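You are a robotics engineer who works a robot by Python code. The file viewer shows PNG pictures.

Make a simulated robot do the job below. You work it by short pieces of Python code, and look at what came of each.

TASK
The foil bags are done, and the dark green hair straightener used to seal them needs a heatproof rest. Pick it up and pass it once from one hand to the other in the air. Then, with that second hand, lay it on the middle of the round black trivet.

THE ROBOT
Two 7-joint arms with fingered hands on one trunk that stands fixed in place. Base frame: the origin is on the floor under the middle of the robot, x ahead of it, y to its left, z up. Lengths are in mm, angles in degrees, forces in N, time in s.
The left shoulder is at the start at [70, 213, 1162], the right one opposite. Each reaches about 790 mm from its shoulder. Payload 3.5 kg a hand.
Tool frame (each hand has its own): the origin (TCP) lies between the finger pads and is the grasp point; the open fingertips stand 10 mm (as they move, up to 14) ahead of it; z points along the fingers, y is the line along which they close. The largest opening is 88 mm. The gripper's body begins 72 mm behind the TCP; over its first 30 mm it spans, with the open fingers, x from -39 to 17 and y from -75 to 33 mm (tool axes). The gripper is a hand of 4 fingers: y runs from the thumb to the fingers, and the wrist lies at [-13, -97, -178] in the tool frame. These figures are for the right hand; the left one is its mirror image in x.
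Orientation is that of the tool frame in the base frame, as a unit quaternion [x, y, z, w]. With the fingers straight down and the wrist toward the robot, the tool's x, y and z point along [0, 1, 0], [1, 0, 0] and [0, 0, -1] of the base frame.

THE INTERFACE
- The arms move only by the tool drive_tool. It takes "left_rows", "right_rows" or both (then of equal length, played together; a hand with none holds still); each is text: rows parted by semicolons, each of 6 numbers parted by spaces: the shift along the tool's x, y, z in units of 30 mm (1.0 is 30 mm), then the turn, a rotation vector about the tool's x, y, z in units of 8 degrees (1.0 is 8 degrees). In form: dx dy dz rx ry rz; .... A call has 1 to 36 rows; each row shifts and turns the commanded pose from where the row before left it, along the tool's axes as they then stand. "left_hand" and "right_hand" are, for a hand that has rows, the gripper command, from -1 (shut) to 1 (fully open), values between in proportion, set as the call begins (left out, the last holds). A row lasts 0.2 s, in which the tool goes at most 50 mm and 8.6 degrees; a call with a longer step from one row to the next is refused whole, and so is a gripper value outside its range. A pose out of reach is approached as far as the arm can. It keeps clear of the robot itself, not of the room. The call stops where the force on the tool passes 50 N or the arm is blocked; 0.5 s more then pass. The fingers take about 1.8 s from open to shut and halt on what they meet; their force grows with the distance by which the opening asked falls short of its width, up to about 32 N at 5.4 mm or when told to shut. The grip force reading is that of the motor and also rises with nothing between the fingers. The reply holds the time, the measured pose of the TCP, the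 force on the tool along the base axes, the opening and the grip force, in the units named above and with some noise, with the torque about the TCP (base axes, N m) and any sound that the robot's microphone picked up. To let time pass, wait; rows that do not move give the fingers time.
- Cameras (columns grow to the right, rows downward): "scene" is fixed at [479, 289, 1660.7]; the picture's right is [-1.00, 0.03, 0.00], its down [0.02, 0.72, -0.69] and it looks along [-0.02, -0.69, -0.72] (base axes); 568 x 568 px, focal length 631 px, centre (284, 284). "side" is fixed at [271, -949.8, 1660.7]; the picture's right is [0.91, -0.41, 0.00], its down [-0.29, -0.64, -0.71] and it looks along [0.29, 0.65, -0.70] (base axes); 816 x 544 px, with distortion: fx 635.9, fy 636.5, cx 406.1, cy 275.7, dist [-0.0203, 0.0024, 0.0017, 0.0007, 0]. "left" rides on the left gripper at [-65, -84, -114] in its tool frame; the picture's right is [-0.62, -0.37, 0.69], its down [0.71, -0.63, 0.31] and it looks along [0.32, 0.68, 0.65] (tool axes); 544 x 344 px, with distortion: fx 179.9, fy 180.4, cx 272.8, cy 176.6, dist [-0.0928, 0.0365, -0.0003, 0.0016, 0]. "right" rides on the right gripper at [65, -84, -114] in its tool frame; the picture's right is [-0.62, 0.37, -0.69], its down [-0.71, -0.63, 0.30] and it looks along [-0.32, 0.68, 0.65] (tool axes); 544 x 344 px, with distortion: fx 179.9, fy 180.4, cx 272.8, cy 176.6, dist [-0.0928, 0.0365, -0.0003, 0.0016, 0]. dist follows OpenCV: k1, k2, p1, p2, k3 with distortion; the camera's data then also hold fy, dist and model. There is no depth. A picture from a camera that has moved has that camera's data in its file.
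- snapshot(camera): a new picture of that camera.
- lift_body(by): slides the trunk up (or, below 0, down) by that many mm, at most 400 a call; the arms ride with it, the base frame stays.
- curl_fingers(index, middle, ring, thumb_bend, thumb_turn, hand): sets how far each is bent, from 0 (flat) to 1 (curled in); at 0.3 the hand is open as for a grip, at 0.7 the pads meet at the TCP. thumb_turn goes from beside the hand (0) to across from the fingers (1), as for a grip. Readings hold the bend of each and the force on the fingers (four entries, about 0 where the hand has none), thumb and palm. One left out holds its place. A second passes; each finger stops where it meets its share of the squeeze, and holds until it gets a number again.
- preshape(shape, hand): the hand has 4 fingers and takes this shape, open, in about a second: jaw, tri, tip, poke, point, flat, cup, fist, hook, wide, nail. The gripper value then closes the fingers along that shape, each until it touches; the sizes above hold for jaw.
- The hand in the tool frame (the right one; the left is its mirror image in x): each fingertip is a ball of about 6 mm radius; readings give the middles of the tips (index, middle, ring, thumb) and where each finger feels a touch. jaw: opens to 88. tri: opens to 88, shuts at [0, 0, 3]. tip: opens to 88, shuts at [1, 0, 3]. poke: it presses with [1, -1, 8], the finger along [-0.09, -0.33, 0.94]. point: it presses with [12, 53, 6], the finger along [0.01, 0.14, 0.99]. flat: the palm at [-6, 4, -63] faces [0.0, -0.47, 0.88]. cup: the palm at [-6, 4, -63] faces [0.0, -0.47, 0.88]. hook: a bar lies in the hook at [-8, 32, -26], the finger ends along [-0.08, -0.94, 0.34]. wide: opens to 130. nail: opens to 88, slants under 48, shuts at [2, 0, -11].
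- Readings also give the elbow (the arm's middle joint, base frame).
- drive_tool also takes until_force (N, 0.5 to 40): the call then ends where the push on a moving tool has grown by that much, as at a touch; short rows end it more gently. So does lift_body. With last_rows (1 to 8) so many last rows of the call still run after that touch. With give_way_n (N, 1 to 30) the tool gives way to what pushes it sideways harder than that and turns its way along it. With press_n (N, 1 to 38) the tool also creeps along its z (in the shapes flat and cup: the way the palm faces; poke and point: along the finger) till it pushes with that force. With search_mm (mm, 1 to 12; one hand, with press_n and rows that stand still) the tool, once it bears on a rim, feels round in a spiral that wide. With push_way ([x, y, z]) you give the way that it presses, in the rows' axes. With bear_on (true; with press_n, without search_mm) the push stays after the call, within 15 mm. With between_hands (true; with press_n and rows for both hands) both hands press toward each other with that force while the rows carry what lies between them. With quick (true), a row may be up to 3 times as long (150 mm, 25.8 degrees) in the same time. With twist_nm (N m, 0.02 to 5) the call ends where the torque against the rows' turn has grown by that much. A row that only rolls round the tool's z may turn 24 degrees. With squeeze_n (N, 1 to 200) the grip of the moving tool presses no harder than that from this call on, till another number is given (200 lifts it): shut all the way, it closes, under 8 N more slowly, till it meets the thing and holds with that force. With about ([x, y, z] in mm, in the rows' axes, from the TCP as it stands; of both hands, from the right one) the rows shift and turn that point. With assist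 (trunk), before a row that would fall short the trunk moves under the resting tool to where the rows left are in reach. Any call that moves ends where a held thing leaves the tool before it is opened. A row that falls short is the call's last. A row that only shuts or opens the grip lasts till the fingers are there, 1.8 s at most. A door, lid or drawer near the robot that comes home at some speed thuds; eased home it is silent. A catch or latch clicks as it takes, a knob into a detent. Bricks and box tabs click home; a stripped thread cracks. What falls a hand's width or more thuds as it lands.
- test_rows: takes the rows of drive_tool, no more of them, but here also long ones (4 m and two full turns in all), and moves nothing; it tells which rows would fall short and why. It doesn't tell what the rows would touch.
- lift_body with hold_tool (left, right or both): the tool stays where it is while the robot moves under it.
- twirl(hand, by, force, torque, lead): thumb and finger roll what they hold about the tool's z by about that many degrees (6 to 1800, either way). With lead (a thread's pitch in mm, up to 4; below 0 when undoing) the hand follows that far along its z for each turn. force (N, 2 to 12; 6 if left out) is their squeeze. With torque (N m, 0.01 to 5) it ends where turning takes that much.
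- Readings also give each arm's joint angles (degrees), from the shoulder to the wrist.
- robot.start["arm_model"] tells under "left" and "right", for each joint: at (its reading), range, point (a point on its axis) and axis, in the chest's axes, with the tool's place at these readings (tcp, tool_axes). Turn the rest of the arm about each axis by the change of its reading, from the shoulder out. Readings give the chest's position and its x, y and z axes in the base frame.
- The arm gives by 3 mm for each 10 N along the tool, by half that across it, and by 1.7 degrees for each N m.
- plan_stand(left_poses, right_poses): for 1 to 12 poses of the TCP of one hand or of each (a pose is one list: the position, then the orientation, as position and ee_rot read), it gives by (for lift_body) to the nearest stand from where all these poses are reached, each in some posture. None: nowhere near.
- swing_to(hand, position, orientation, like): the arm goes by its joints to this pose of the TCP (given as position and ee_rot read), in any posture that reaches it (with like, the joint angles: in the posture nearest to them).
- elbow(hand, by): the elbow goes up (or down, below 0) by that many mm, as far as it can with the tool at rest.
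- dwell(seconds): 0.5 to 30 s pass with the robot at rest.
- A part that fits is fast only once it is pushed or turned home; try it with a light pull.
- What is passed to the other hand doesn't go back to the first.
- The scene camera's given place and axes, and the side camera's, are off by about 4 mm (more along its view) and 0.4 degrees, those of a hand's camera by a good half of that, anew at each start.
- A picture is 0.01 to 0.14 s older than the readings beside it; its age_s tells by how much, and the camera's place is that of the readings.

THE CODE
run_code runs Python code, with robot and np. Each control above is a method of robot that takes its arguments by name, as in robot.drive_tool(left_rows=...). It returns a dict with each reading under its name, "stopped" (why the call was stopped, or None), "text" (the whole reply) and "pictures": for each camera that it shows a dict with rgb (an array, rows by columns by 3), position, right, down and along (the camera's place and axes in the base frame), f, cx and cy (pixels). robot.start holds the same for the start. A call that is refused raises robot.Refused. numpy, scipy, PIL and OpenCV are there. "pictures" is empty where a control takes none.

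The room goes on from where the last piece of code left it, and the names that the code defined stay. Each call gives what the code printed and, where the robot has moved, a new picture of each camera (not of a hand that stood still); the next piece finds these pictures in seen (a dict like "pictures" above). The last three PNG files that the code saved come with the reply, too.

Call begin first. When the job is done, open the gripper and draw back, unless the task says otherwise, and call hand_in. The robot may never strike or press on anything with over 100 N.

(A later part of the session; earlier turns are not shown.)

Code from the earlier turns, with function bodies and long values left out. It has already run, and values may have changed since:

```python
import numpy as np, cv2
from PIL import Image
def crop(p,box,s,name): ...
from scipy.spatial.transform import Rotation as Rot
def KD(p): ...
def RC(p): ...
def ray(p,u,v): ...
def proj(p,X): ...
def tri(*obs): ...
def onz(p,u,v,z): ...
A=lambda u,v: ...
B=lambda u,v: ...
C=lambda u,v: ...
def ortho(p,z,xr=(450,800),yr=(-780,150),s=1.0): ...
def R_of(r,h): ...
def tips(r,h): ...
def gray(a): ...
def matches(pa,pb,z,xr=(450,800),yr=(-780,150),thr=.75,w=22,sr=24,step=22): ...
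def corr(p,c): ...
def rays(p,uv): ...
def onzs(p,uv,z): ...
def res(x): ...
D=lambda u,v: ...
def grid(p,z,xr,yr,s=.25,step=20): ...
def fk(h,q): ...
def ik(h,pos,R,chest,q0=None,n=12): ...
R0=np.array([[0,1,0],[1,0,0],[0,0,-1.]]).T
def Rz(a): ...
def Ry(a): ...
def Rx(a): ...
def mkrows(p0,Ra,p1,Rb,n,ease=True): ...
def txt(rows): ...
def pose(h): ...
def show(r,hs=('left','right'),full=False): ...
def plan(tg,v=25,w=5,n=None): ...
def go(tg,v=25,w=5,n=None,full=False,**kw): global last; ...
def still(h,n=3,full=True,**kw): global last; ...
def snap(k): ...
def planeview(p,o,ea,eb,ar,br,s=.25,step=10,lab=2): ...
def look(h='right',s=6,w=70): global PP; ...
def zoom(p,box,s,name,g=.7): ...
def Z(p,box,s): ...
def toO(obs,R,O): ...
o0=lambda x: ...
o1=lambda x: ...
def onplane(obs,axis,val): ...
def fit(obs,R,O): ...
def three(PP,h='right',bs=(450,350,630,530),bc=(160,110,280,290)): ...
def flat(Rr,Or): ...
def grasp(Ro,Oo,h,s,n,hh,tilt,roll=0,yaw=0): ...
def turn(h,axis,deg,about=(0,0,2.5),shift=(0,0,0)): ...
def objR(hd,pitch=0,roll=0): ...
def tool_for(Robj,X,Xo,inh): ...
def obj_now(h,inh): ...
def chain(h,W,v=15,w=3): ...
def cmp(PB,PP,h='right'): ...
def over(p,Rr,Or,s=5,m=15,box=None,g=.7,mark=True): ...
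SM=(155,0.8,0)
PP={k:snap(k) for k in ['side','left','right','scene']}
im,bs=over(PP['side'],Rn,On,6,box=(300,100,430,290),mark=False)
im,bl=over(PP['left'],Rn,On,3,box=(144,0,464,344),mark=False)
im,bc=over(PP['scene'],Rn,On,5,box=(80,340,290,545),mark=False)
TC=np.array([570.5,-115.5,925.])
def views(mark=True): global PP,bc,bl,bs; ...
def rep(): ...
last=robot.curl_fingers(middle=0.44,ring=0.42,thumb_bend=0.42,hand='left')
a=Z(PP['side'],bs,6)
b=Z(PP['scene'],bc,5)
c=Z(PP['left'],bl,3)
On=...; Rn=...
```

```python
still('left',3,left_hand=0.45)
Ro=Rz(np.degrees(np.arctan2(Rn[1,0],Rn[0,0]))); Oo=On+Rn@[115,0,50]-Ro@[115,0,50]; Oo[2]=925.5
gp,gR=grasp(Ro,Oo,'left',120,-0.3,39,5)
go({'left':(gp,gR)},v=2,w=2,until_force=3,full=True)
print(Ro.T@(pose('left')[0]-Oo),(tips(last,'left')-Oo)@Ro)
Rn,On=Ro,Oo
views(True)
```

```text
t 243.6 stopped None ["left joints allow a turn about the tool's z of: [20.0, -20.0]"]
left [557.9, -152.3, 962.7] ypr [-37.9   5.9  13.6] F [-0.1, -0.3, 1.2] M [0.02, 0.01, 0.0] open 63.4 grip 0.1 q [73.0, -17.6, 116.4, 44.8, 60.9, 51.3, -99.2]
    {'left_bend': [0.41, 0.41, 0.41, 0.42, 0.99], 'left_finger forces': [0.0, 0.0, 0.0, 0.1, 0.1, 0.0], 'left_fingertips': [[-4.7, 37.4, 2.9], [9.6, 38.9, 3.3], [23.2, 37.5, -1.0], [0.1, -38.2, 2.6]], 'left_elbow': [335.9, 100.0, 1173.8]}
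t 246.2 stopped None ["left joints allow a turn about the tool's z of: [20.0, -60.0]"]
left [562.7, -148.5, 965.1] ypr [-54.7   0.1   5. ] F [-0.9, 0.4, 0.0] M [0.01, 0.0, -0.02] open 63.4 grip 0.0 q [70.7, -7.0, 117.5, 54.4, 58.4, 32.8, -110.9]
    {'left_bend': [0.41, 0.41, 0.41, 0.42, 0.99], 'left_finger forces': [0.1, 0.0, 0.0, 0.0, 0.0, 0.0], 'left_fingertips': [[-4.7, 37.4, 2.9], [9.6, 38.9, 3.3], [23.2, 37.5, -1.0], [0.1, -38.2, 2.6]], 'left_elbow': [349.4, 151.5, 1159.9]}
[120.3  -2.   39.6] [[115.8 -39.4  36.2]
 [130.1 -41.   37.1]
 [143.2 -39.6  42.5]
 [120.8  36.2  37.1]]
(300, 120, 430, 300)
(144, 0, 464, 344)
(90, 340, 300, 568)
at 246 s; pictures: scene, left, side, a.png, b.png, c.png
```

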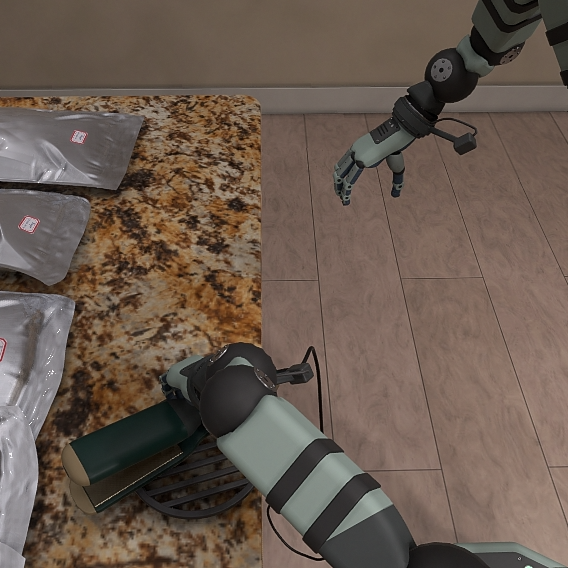

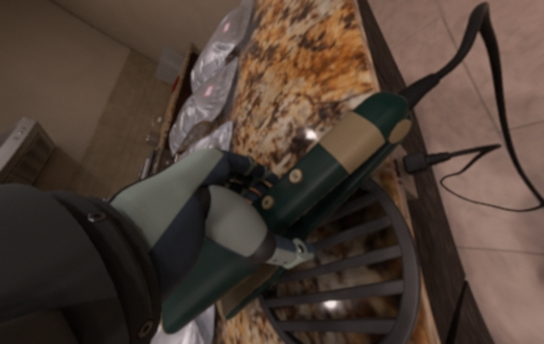

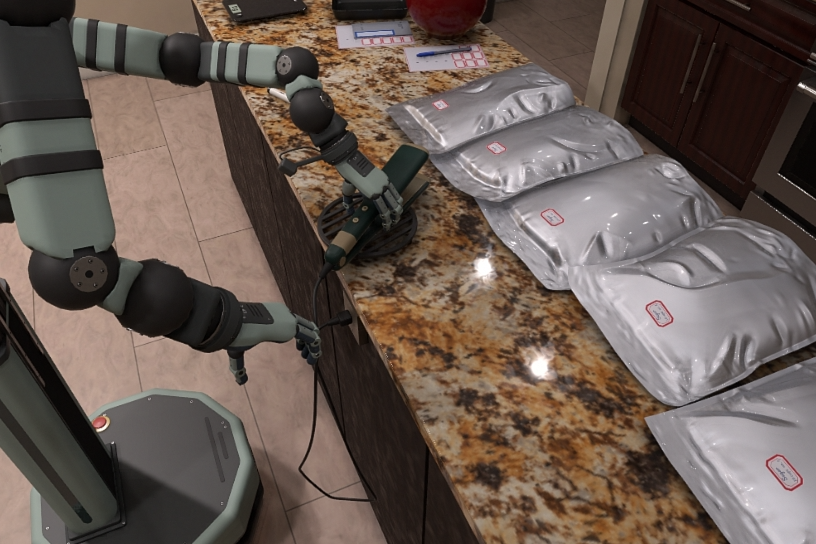

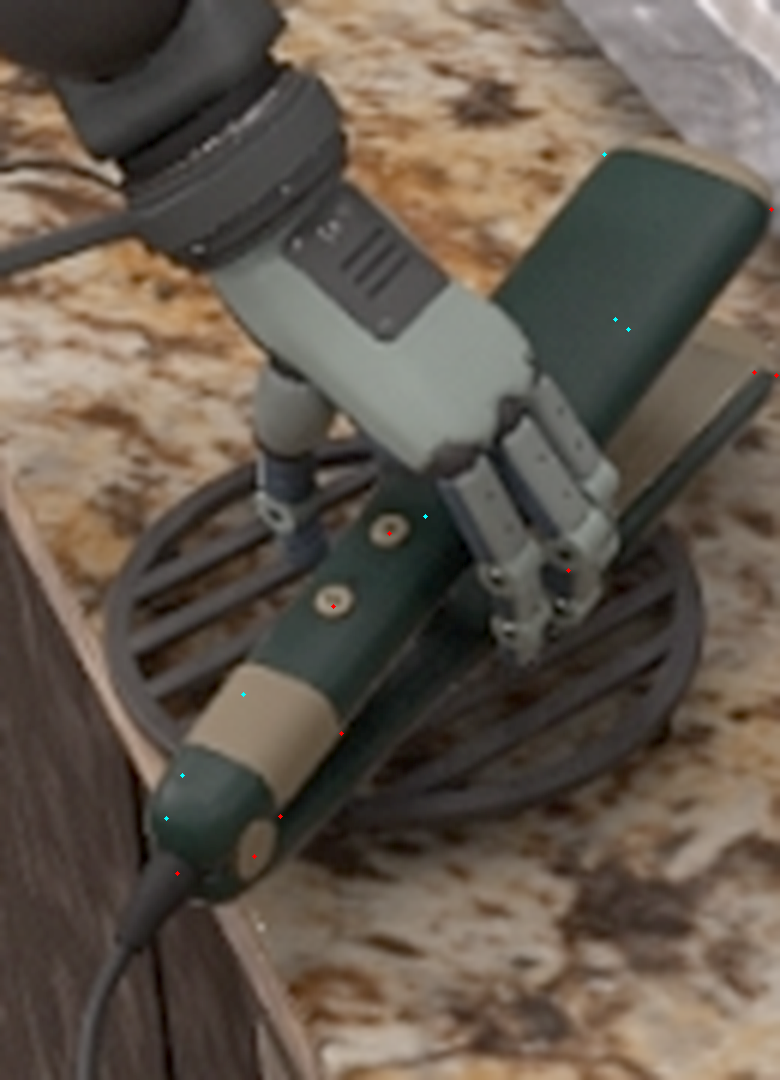

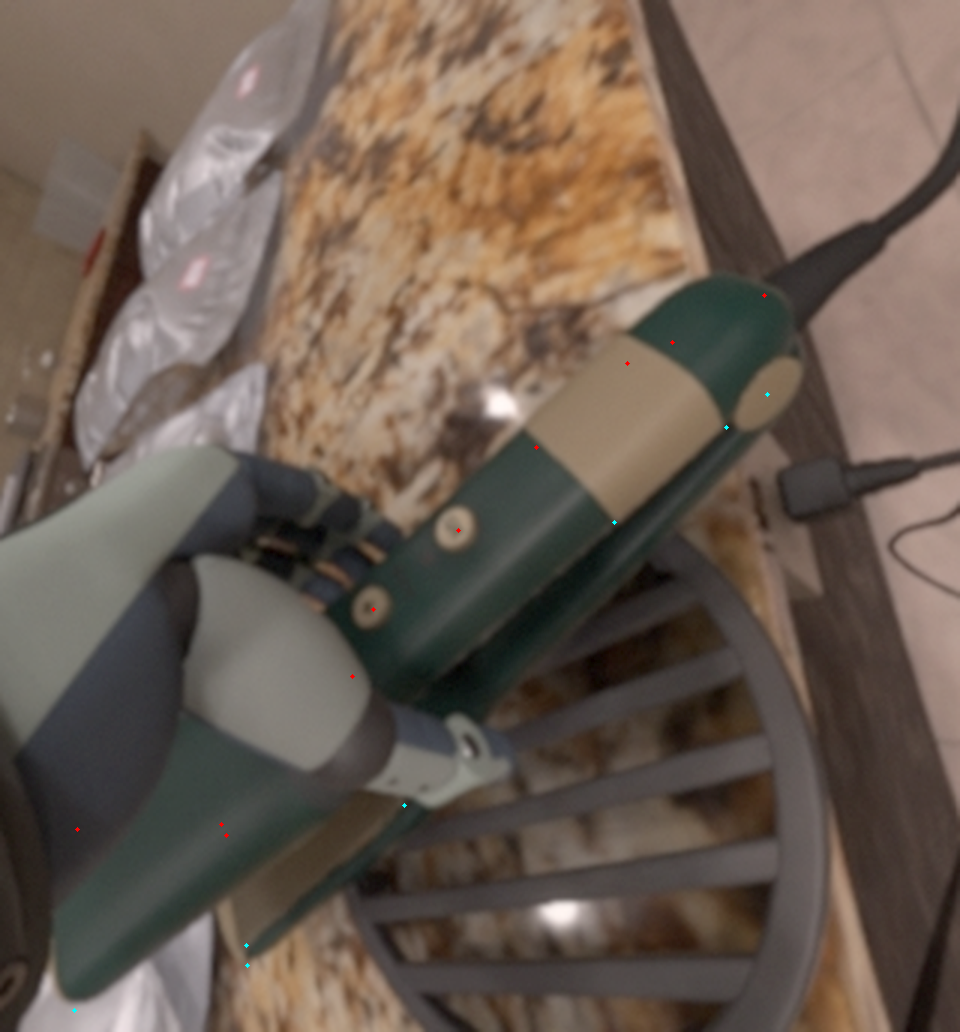

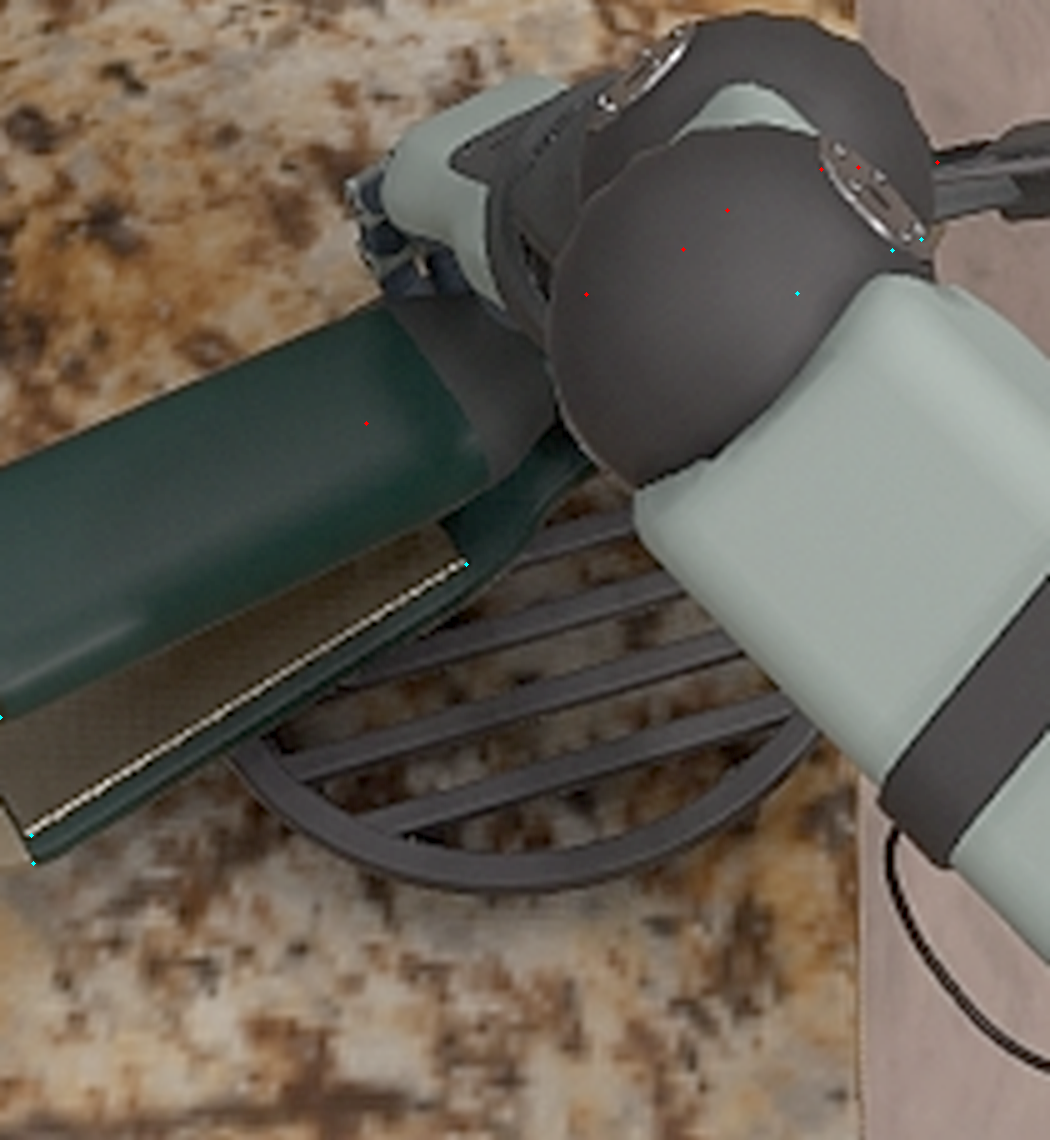

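```python
still('left',8,left_hand=-1,squeeze_n=10)
p,R=pose('left'); INL=(R.T@(Oo-p),R.T@Ro); HZ=p[2]
tg={'left':tool_for(objR(62),TC+[0,0,9],SM,INL)}
go({'left':(p+[0,0,9],R)},v=2.5,full=True)
t=robot.test_rows(**plan(tg,3,2))['text']; print(t)
if t.startswith('every row'): go(tg,v=3,w=2,until_force=5,full=True)
Rn,On=obj_now('left',INL)
views(False)
```

```text
t 250.1 stopped None ["left joints allow a turn about the tool's z of: [20.0, -60.0]"]
left [560.9, -149.4, 963.4] ypr [-54.7   0.2   4.9] F [-0.2, -0.5, -0.7] M [0.0, 0.06, 0.03] open 17.0 grip 10.2 q [70.7, -7.0, 117.5, 54.6, 58.5, 32.9, -110.7]
    {'left_bend': [0.65, 0.7, 0.63, 0.57, 1.0], 'left_finger forces': [5.8, 3.5, 1.6, 0.0, 10.9, 0.0], 'left_fingertips': [[-5.6, 12.8, 2.6], [9.0, 6.3, 3.3], [23.1, 14.2, 0.2], [0.7, -19.3, 1.4]], 'left_touch': [[-6.5, 13.5, -6.7], [9.1, 15.0, -9.5], [26.0, 21.8, -12.0], [0.3, -20.8, -9.5]], 'left_elbow': [349.3, 149.6, 1160.8]}
t 251.5 stopped None ["left joints allow a turn about the tool's z of: [20.0, -60.0]"]
left [563.7, -148.6, 973.8] ypr [-54.7   0.1   4.7] F [-0.3, -0.3, -3.1] M [-0.05, 0.03, 0.0] open 17.1 grip 9.9 q [70.8, -7.4, 120.2, 54.4, 60.2, 34.4, -111.4]
    {'left_bend': [0.66, 0.7, 0.62, 0.56, 1.0], 'left_finger forces': [5.4, 3.5, 2.6, 0.0, 11.2, 0.0], 'left_fingertips': [[-6.2, 11.1, 2.7], [9.0, 6.3, 3.3], [23.1, 14.2, 0.2], [0.7, -19.3, 1.4]], 'left_touch': [[-6.0, 15.4, -10.5], [9.1, 14.9, -8.5], [25.0, 19.6, -8.7], [0.4, -21.5, -9.1]], 'left_elbow': [347.5, 149.1, 1158.7]}
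every row is in reach
left fingertips at the last pose, as now bent (base frame): [[561.0, -159.0, 968.0], [563.0, -143.0, 969.0], [578.0, -136.0, 973.0], [536.0, -139.0, 969.0]]
t 255.4 stopped None ["left joints allow a turn about the tool's z of: [50.0, -30.0]"]
left [553.6, -148.4, 972.4] ypr [-28.4   0.2   4.9] F [-0.8, -0.3, -3.7] M [-0.05, 0.07, -0.02] open 17.0 grip 9.9 q [67.6, -11.4, 121.5, 58.6, 61.9, 57.5, -86.5]
    {'left_bend': [0.66, 0.7, 0.62, 0.59, 1.0], 'left_finger forces': [5.4, 3.8, 2.2, 0.0, 11.2, 0.0], 'left_fingertips': [[-6.2, 11.1, 2.7], [7.8, 5.5, 3.1], [22.3, 16.1, -1.9], [0.9, -20.5, 2.1]], 'left_touch': [[-6.7, 14.9, -10.1], [9.6, 15.1, -9.4], [24.4, 20.7, -9.2], [0.3, -21.3, -9.4]], 'left_elbow': [337.9, 129.9, 1145.6]}
(300, 120, 430, 300)
(144, 0, 464, 344)
(90, 340, 300, 568)
at 256 s; pictures: scene, left, side, a.png, b.png, c.png
```

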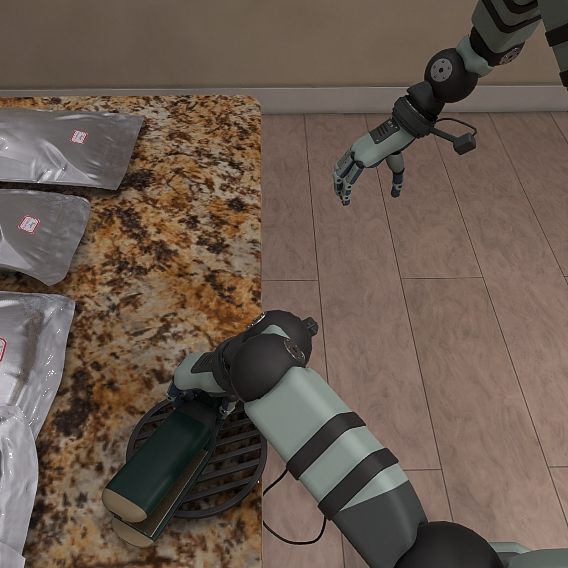

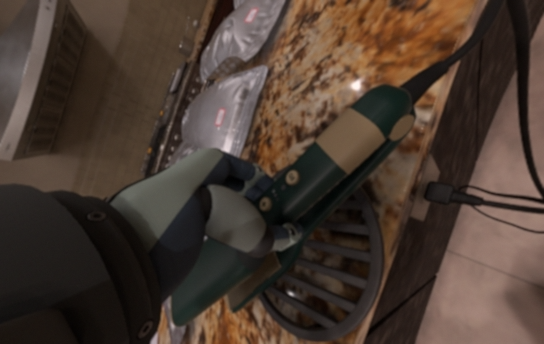

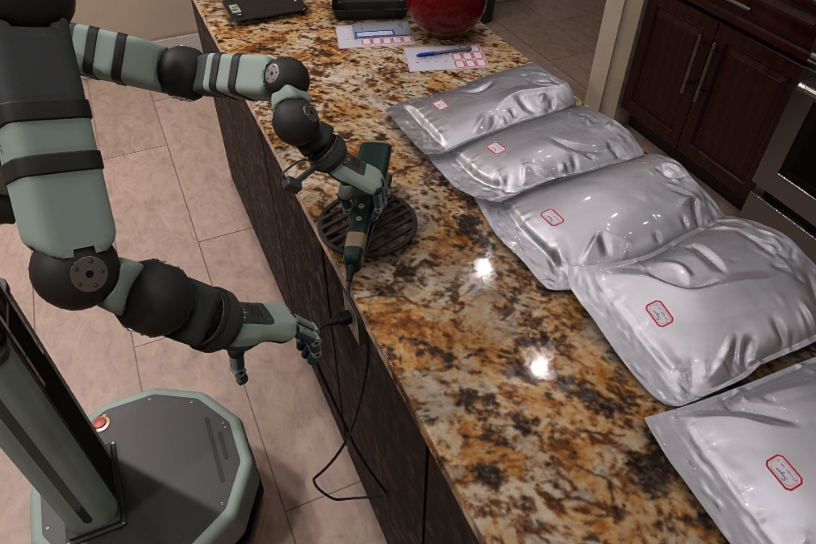

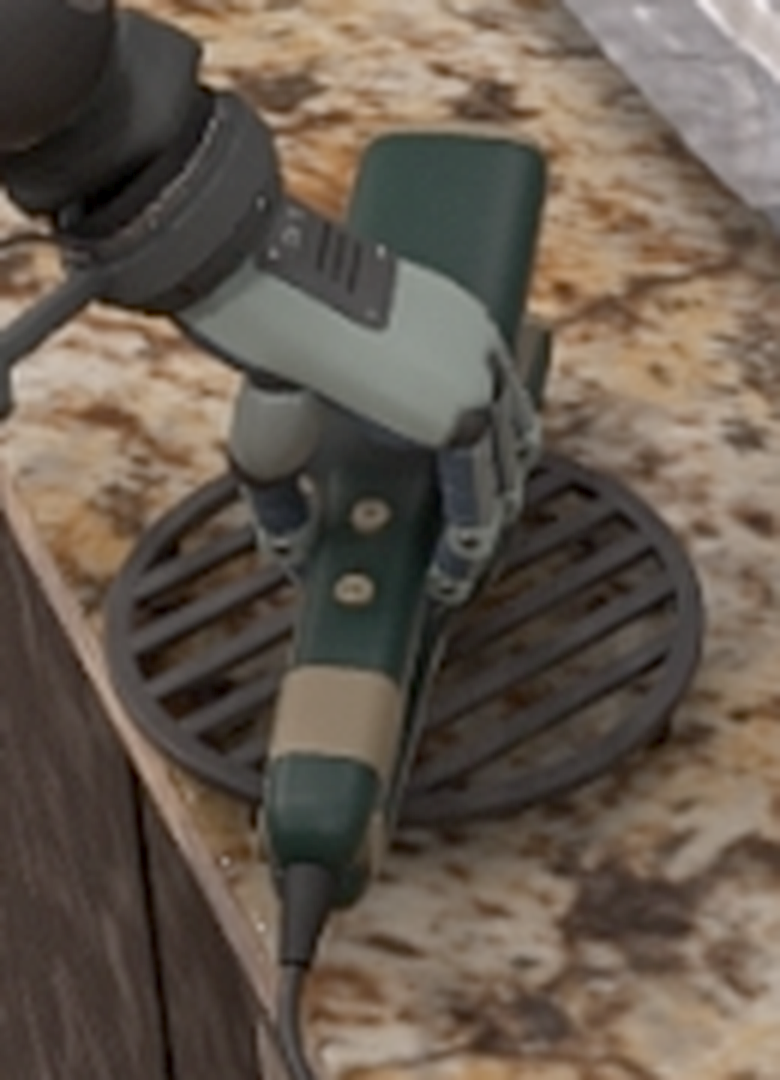

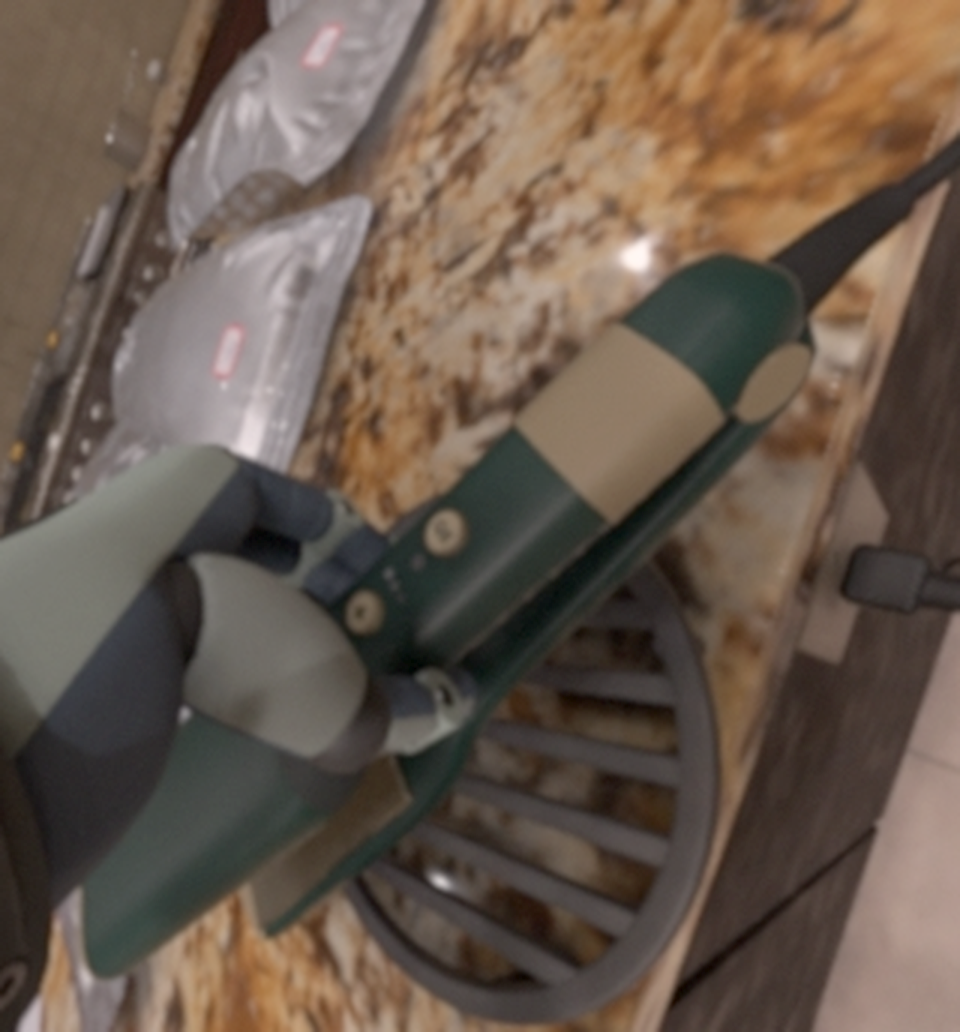

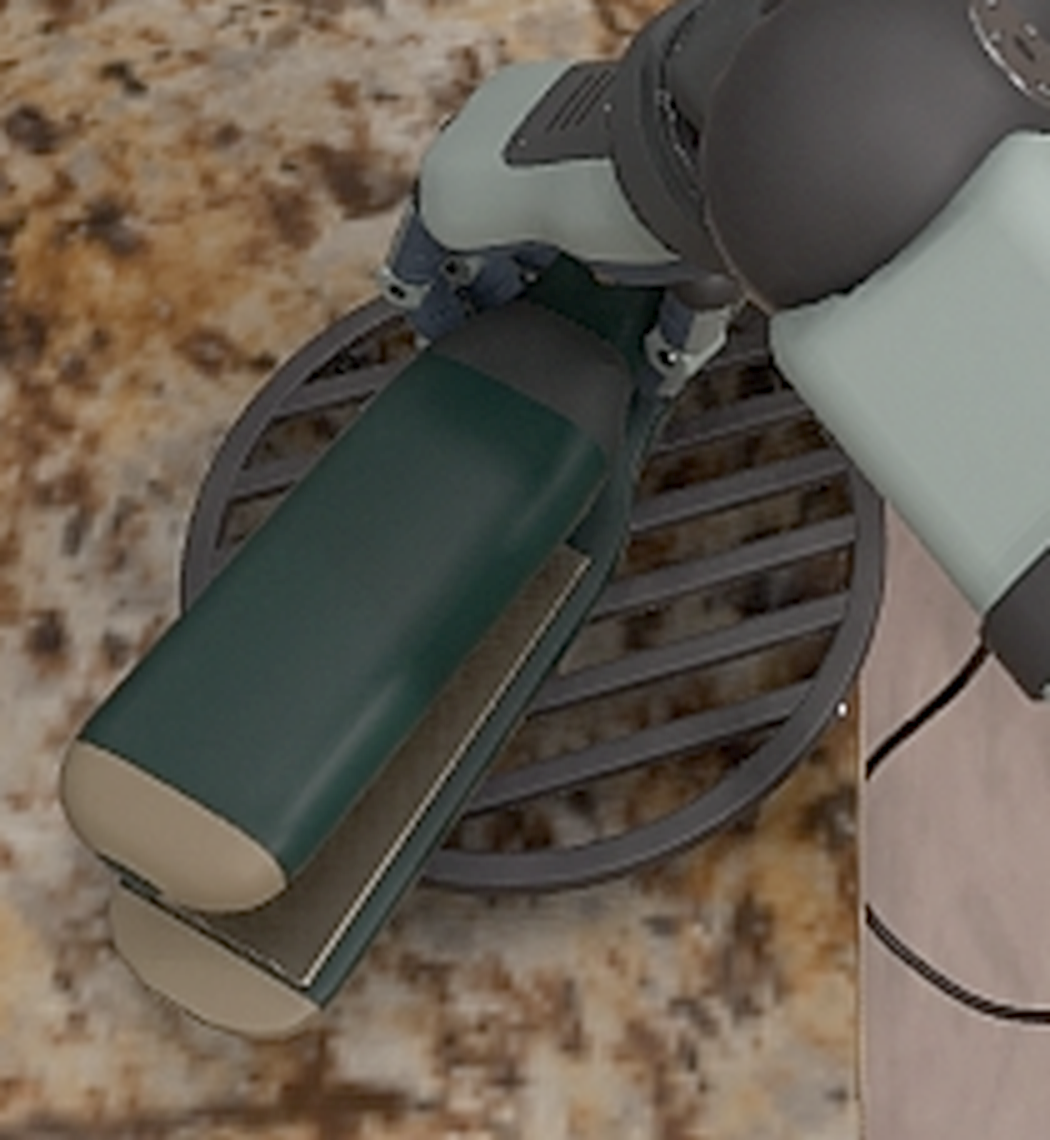

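```python
a=Z(PP['side'],bs,6); b=Z(PP['scene'],bc,5); c=Z(PP['left'],bl,3)
Rn,On=fit([('pw',a(353,589)),('plus',a(369,514)),('root',a(309,866)),('pl1L',b(303,984)),('pl0L',b(591,560)),('pw',c(445,531)),('plus',c(364,611)),('band1L',c(612,526)),('band0L',c(729,414)),('hingeL',c(772,383)),('pl0L',c(410,799))],Rn,On)
rep()
X=On+Rn@[155,0.8,15]; d=TC-X; d[2]=0; print('shift',d)
if np.linalg.norm(d)<12:
    p,R=pose('left')
    go({'left':(p+d,R)},v=2,n=3)
    go({'left':(np.r_[(p+d)[:2],HZ-1],R)},v=1.2,until_force=6,full=True)
    last=robot.dwell(seconds=.6); show(last,('left',),True)
```

```text
res [ 0.3  0.4  0.5  0.3  0.4  1.6  0.  -0.3  0.1 -0.6 -0.1  1.1 -0.2  0.9 -1.2 -0.9 -0.2  1.6  1.4 -0.9  0.   0. ]
origin [ 489.  -254.5  945.8] ypr [59.3  5.   0.6]
tcp in obj [121.5  -0.9  37.2] mid [ 567.2 -121.4  932.4] off [-6.7 -0.2  7.4] 
tips [[116.3 -12.3  33.6]
 [129.9  -6.1  35.6]
 [143.8 -16.1  43.1]
 [121.9  19.6  35.1]] 
touch [array([113.8, -16.1,  46.2]), array([129.9, -15.6,  48.3]), array([144.8, -20.6,  50.7]), array([119.3,  20.4,  46.3])]
rel [ 2.4 -9.8 -0.6]
shift [2.5 4.8 0. ]
t 256.5 stopped None ["left joints allow a turn about the tool's z of: [50.0, -30.0]"]
left [557.4, -143.5, 971.6] ypr [-28.4   0.2   5.1] F [-0.6, -0.1, -3.0] M [-0.02, 0.01, 0.0] open 17.0 grip 10.3 q [67.6, -10.7, 121.4, 58.9, 61.9, 57.1, -86.7]
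t 258.6 stopped None ["left joints allow a turn about the tool's z of: [50.0, -30.0]"]
left [554.6, -144.0, 963.1] ypr [-28.5  -0.    4.8] F [-0.9, 0.6, -0.8] M [0.03, 0.0, 0.0] open 16.0 grip 10.1 q [66.9, -10.0, 120.0, 59.6, 60.1, 56.3, -87.0]
    {'left_bend': [0.65, 0.7, 0.64, 0.59, 1.0], 'left_finger forces': [5.5, 3.1, 1.1, 0.0, 10.6, 0.1], 'left_fingertips': [[-4.8, 11.9, 3.0], [10.2, 4.7, 2.7], [23.2, 13.9, -1.4], [0.3, -19.2, 2.1]], 'left_touch': [[-5.9, 15.1, -9.9], [9.3, 14.6, -8.9], [25.2, 20.5, -12.8], [0.0, -22.0, -9.6]], 'left_elbow': [337.2, 136.3, 1144.2]}
t 259.2 stopped None []
left [554.6, -144.0, 963.0] ypr [-28.5  -0.    4.8] F [-1.0, -0.6, -1.4] M [0.05, -0.01, -0.01] open 16.0 grip 10.2 q [66.9, -10.0, 120.0, 59.5, 60.1, 56.2, -87.0]
    {'left_bend': [0.66, 0.7, 0.64, 0.59, 1.0], 'left_finger forces': [6.6, 3.2, 0.8, 0.0, 10.6, 0.1], 'left_fingertips': [[-5.3, 11.0, 2.3], [10.2, 4.7, 2.7], [23.2, 13.9, -1.4], [0.3, -19.2, 2.1]], 'left_touch': [[-6.2, 14.4, -9.9], [10.0, 14.2, -9.9], [25.4, 21.2, -13.4], [-0.2, -21.0, -10.1]], 'left_elbow': [337.2, 136.3, 1144.2]}
at 259 s; pictures: scene, left, side
```

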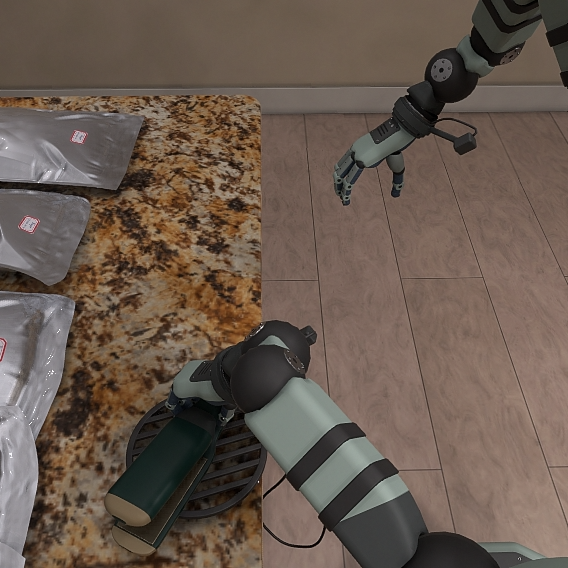

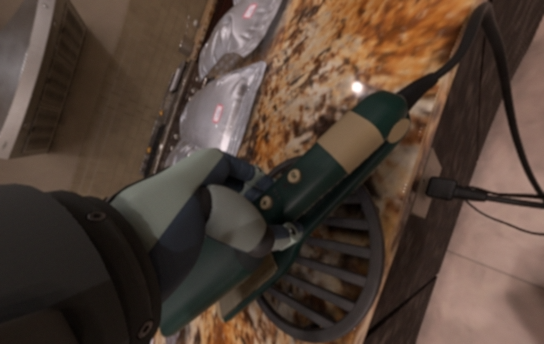

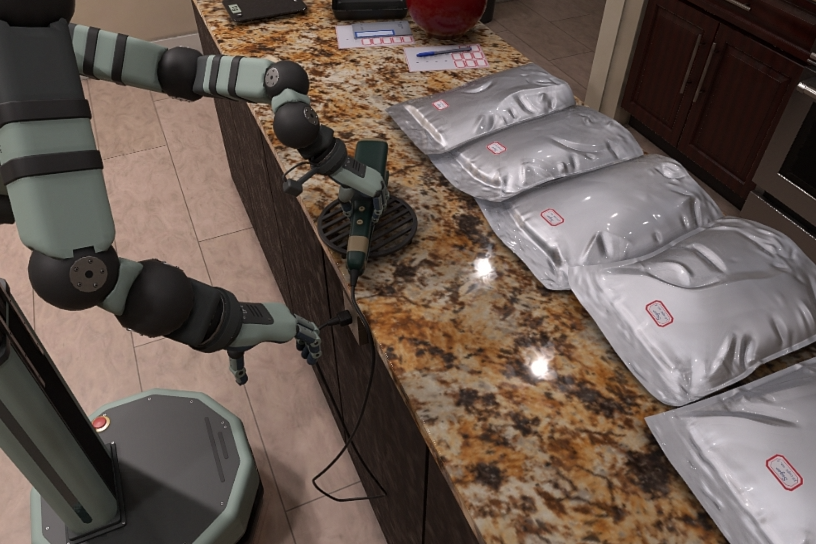

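```python
for g in (-0.48,-0.33,-0.1):
    still('left',2,left_hand=g)
still('left',3,left_hand=0.6)
if 'left_touch' not in last or all(t is None for t in last['left_touch']):
    p,R=pose('left'); tg={'left':(p+[0,0,70],R)}
    t=robot.test_rows(**plan(tg,8))['text']; print(t)
    if t.startswith('every row'): go(tg,v=8,until_force=3,full=True)
views(False)
```

```text
t 260.9 stopped None ["left joints allow a turn about the tool's z of: [50.0, -30.0]"]
left [553.6, -144.2, 962.1] ypr [-28.5  -0.    4.8] F [-0.5, 0.8, 0.2] M [-0.01, 0.01, 0.01] open 25.3 grip 0.1 q [66.8, -9.9, 119.8, 59.7, 60.0, 56.3, -86.9]
    {'left_bend': [0.6, 0.6, 0.59, 0.57, 1.0], 'left_finger forces': [0.1, 0.1, 0.0, 0.0, 0.9, 0.0], 'left_fingertips': [[-5.0, 17.4, 2.4], [10.1, 16.7, 2.9], [23.0, 17.5, -0.7], [-0.4, -21.2, 2.1]], 'left_touch': [None, None, None, [-0.1, -19.7, -10.6]], 'left_elbow': [341.3, 136.6, 1144.3]}
t 261.8 stopped None ["left joints allow a turn about the tool's z of: [50.0, -30.0]"]
left [554.0, -144.3, 962.1] ypr [-28.5  -0.    4.8] F [-0.1, -0.2, 0.5] M [-0.03, 0.03, 0.0] open 30.4 grip 0.1 q [66.8, -9.9, 119.8, 59.6, 60.0, 56.2, -87.0]
    {'left_bend': [0.57, 0.57, 0.57, 0.56, 1.0], 'left_finger forces': [0.0, 0.0, 0.0, 0.0, 0.0, 0.1], 'left_fingertips': [[-4.7, 20.7, 3.2], [10.8, 20.7, 2.6], [23.4, 21.3, 0.0], [-0.6, -23.7, 1.9]], 'left_elbow': [341.3, 136.6, 1144.3]}
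t 262.8 stopped None ["left joints allow a turn about the tool's z of: [50.0, -30.0]"]
left [553.9, -144.4, 962.1] ypr [-28.5  -0.    4.8] F [0.3, 0.5, 1.0] M [-0.01, 0.02, 0.01] open 39.2 grip 0.0 q [66.8, -9.9, 119.8, 59.6, 60.0, 56.2, -87.0]
    {'left_bend': [0.52, 0.52, 0.52, 0.52, 1.0], 'left_finger forces': [0.1, 0.0, 0.1, 0.1, 0.0, 0.0], 'left_fingertips': [[-5.3, 24.8, 3.2], [8.6, 25.9, 3.0], [23.3, 26.6, 0.5], [0.1, -26.4, 1.6]], 'left_elbow': [341.3, 136.6, 1144.3]}
t 264.1 stopped None ["left joints allow a turn about the tool's z of: [50.0, -30.0]"]
left [553.9, -144.3, 962.1] ypr [-28.5  -0.    4.8] F [0.4, 0.1, -0.7] M [0.02, 0.02, 0.03] open 70.1 grip 0.0 q [66.8, -9.9, 119.8, 59.6, 60.0, 56.2, -87.0]
    {'left_bend': [0.38, 0.38, 0.38, 0.39, 0.99], 'left_finger forces': [0.0, 0.1, 0.0, 0.0, 0.0, 0.1], 'left_fingertips': [[-5.0, 41.0, 3.0], [8.8, 41.0, 3.4], [23.0, 41.5, 1.2], [0.8, -42.2, 2.0]], 'left_elbow': [341.3, 136.6, 1144.3]}
every row is in reach
left fingertips at the last pose, as now bent (base frame): [[589.0, -168.0, 1029.0], [595.0, -155.0, 1030.0], [603.0, -144.0, 1033.0], [518.0, -123.0, 1030.0]]
t 267.5 stopped None ["left joints allow a turn about the tool's z of: [50.0, -20.0]"]
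left [554.8, -143.6, 1033.7] ypr [-28.5   0.    4.7] F [0.1, -0.1, 0.2] M [-0.03, 0.0, 0.03] open 70.2 grip 0.0 q [77.4, -12.3, 122.7, 57.4, 74.6, 52.5, -74.7]
    {'left_bend': [0.38, 0.38, 0.38, 0.39, 0.99], 'left_finger forces': [0.0, 0.1, 0.0, 0.1, 0.0, 0.0], 'left_fingertips': [[-5.0, 41.0, 3.0], [8.8, 41.0, 3.4], [23.0, 41.5, 1.2], [0.8, -42.2, 2.0]], 'left_elbow': [351.6, 125.3, 1194.3]}
(300, 120, 430, 300)
(144, 0, 464, 344)
(90, 340, 300, 568)
at 267 s; pictures: scene, left, side, a.png, b.png, c.png
```

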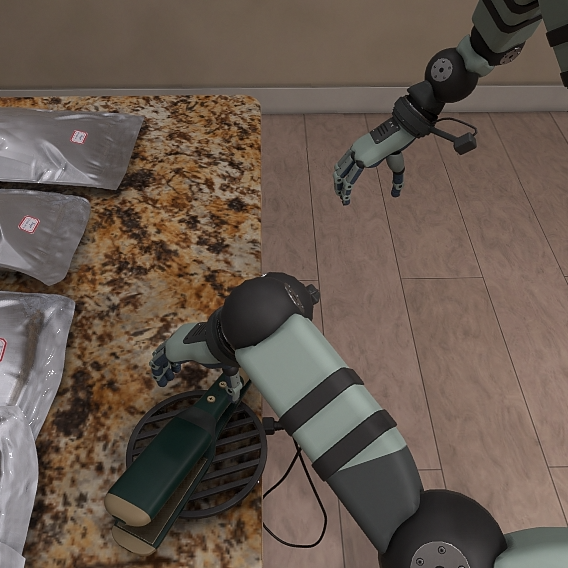

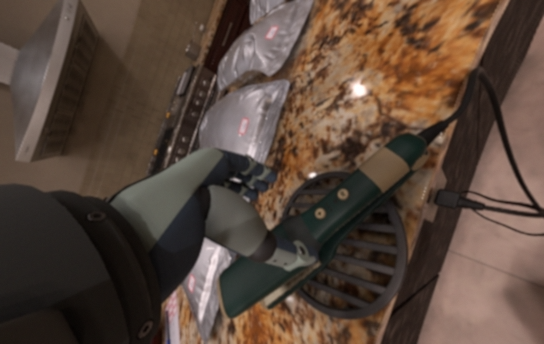

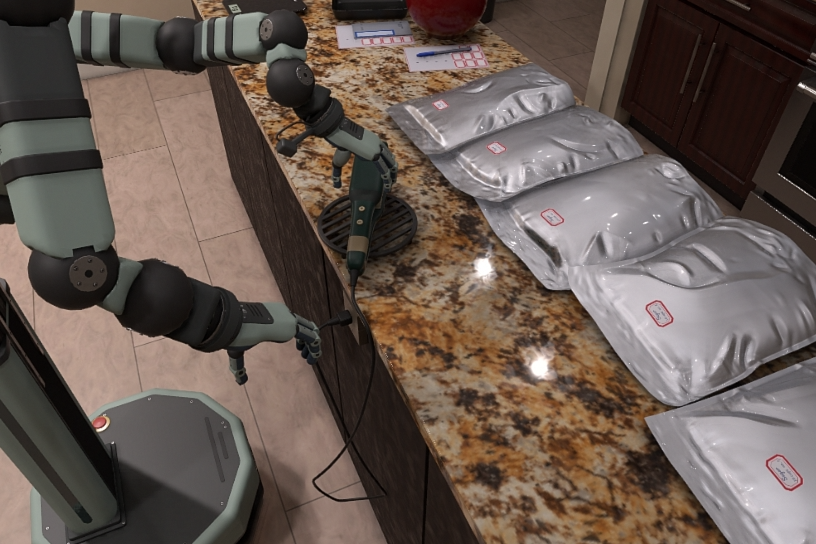

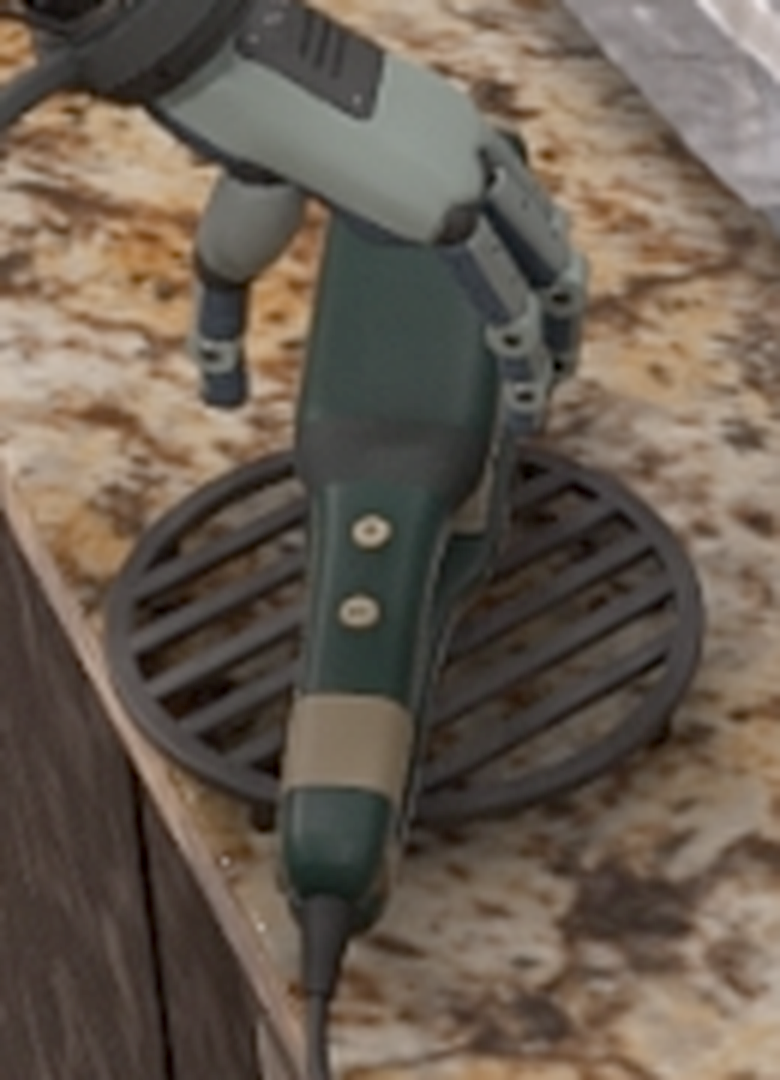

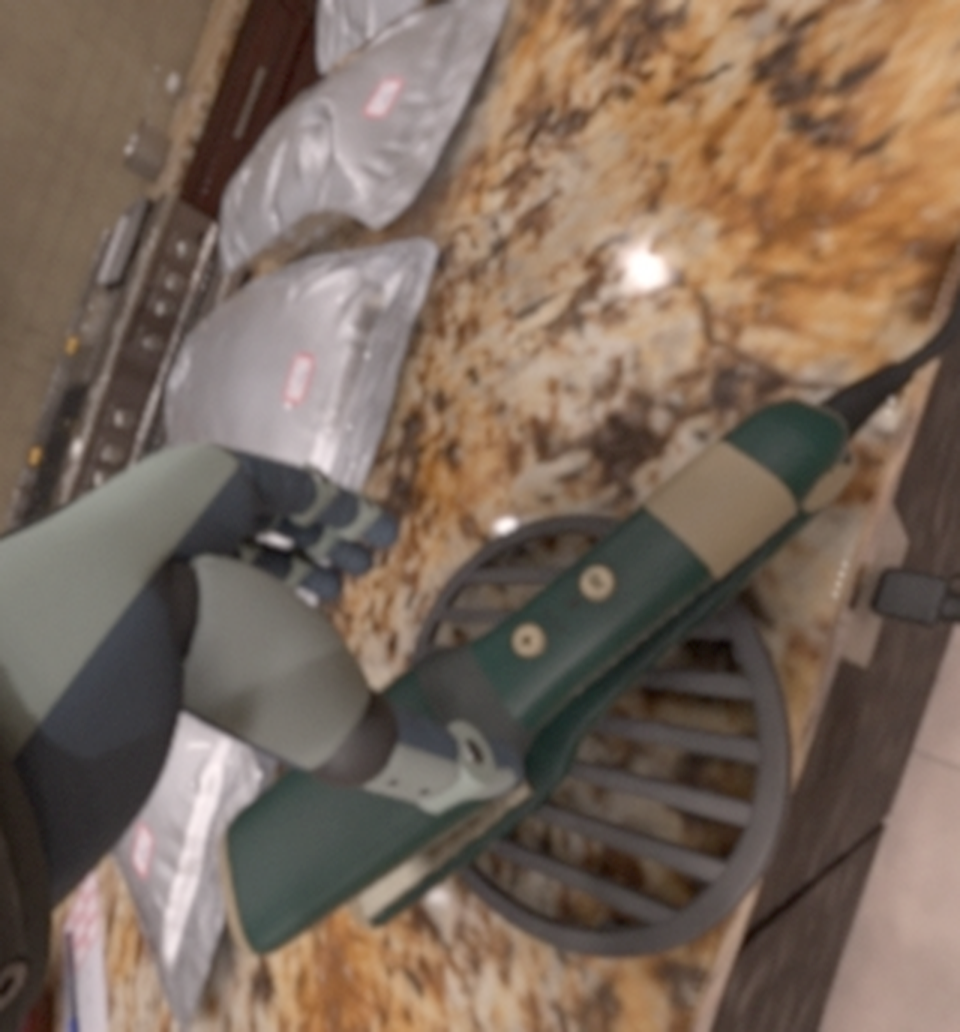

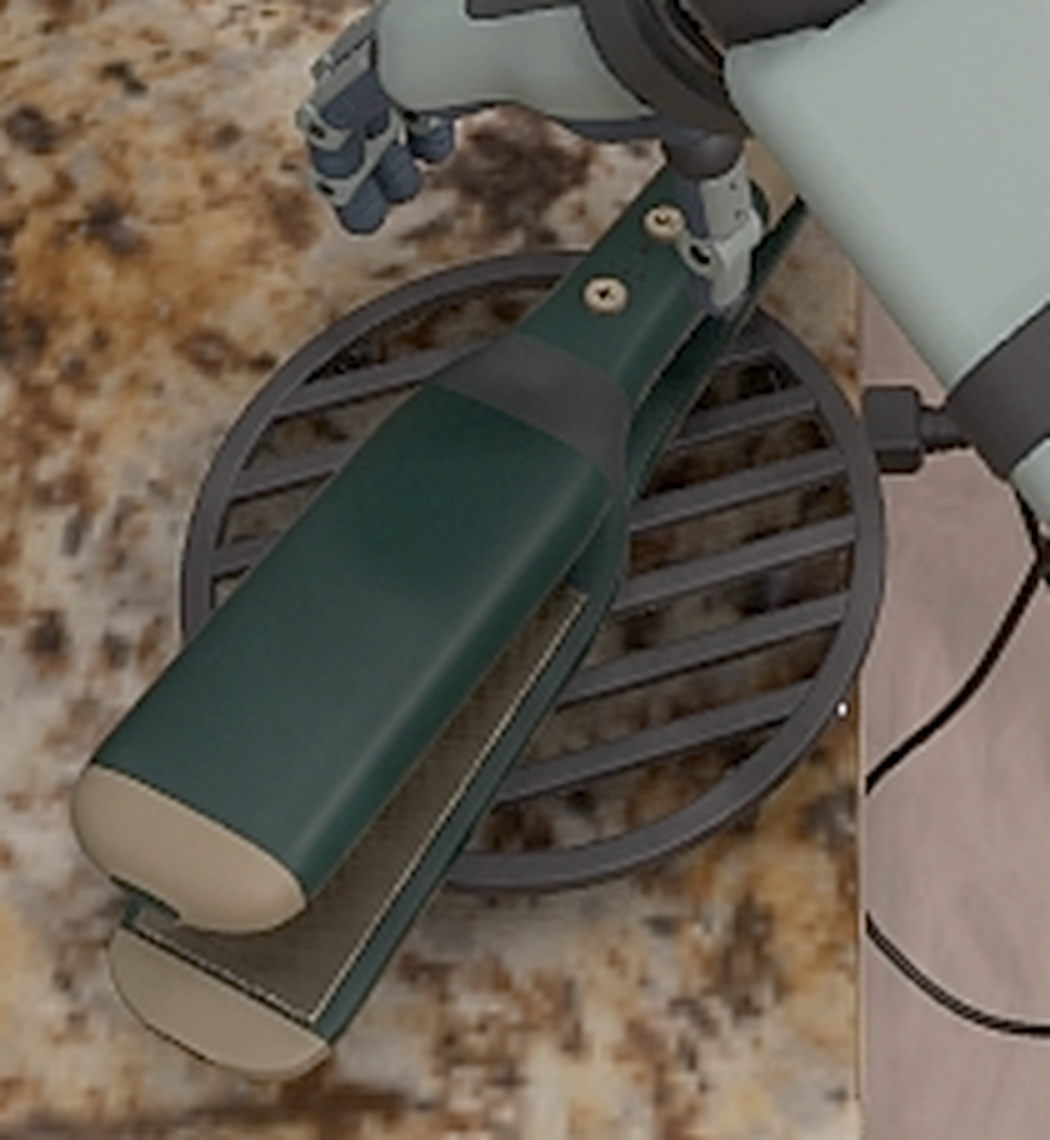

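```python
p,R=pose('left')
W=[(p+[-30,15,70],Rz(-8)@R),(np.array([400,150,1130.]),Rz(-35)@R0)]
t=robot.test_rows(left_rows=txt(chain('left',W)))['text']; print(t)
if t.startswith('every row'):
    go({'left':W[0]},v=12,w=2); go({'left':W[1]},v=18,w=3,left_hand=1)
still('right',4,right_hand=1,full=False)
last=robot.dwell(seconds=5); show(last)
views(False)
Image.fromarray(np.hstack([grid(PP[k],925,(450,720),(-290,50),.5) for k in ['scene','side']])).save('b.png')
```

```text
every row is in reach
left fingertips at the last pose, as now bent (base frame): [[429.0, 122.0, 1125.0], [437.0, 133.0, 1125.0], [446.0, 144.0, 1127.0], [364.0, 174.0, 1126.0]]
t 269.4 stopped None ["left joints allow a turn about the tool's z of: [60.0, -30.0]"]
left [524.7, -129.2, 1103.4] ypr [-36.2   0.2   4.7] F [0.5, -0.1, 0.8] M [0.02, 0.0, -0.03] open 70.2 grip 0.1 q [93.0, -5.8, 112.1, 70.0, 83.2, 30.3, -59.5]
t 274.2 stopped None ["left joints allow a turn about the tool's z of: [110.0, -240.0]"]
left [399.2, 150.5, 1128.5] ypr [-35.2  -0.   -0.2] F [0.5, 0.5, 0.0] M [0.0, 0.0, 0.0] open 85.8 grip 0.1 q [120.5, 59.5, 88.2, 137.6, 68.5, -1.7, -41.5]
t 276.3 stopped None ["right joints allow a turn about the tool's z of: [90.0, -160.0]"]
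right [319.1, -459.7, 1062.3] ypr [10.  -0.2 -0. ] F [-0.4, 0.5, 0.2] M [-0.04, 0.03, 0.0] open 85.8 grip 0.0 q [153.8, 23.0, -71.5, 125.4, -55.7, -9.4, -63.4]
t 281.3 stopped None []
left [399.2, 150.3, 1128.0] ypr [-35.2  -0.   -0.2] F [0.7, -0.1, -0.5] M [0.01, -0.02, 0.02] open 85.8 grip 0.0 q [120.5, 59.5, 88.1, 137.6, 68.5, -1.6, -41.5]
right [319.3, -460.2, 1062.3] ypr [10.  -0.2 -0. ] F [-0.9, -0.5, 0.7] M [-0.04, 0.04, -0.01] open 85.8 grip 0.0 q [153.8, 23.1, -71.5, 125.2, -55.7, -9.5, -63.4]
(300, 120, 430, 300)
(144, 0, 464, 344)
(90, 340, 300, 568)
at 281 s; pictures: scene, right, left, side, a.png, c.png, b.png
```

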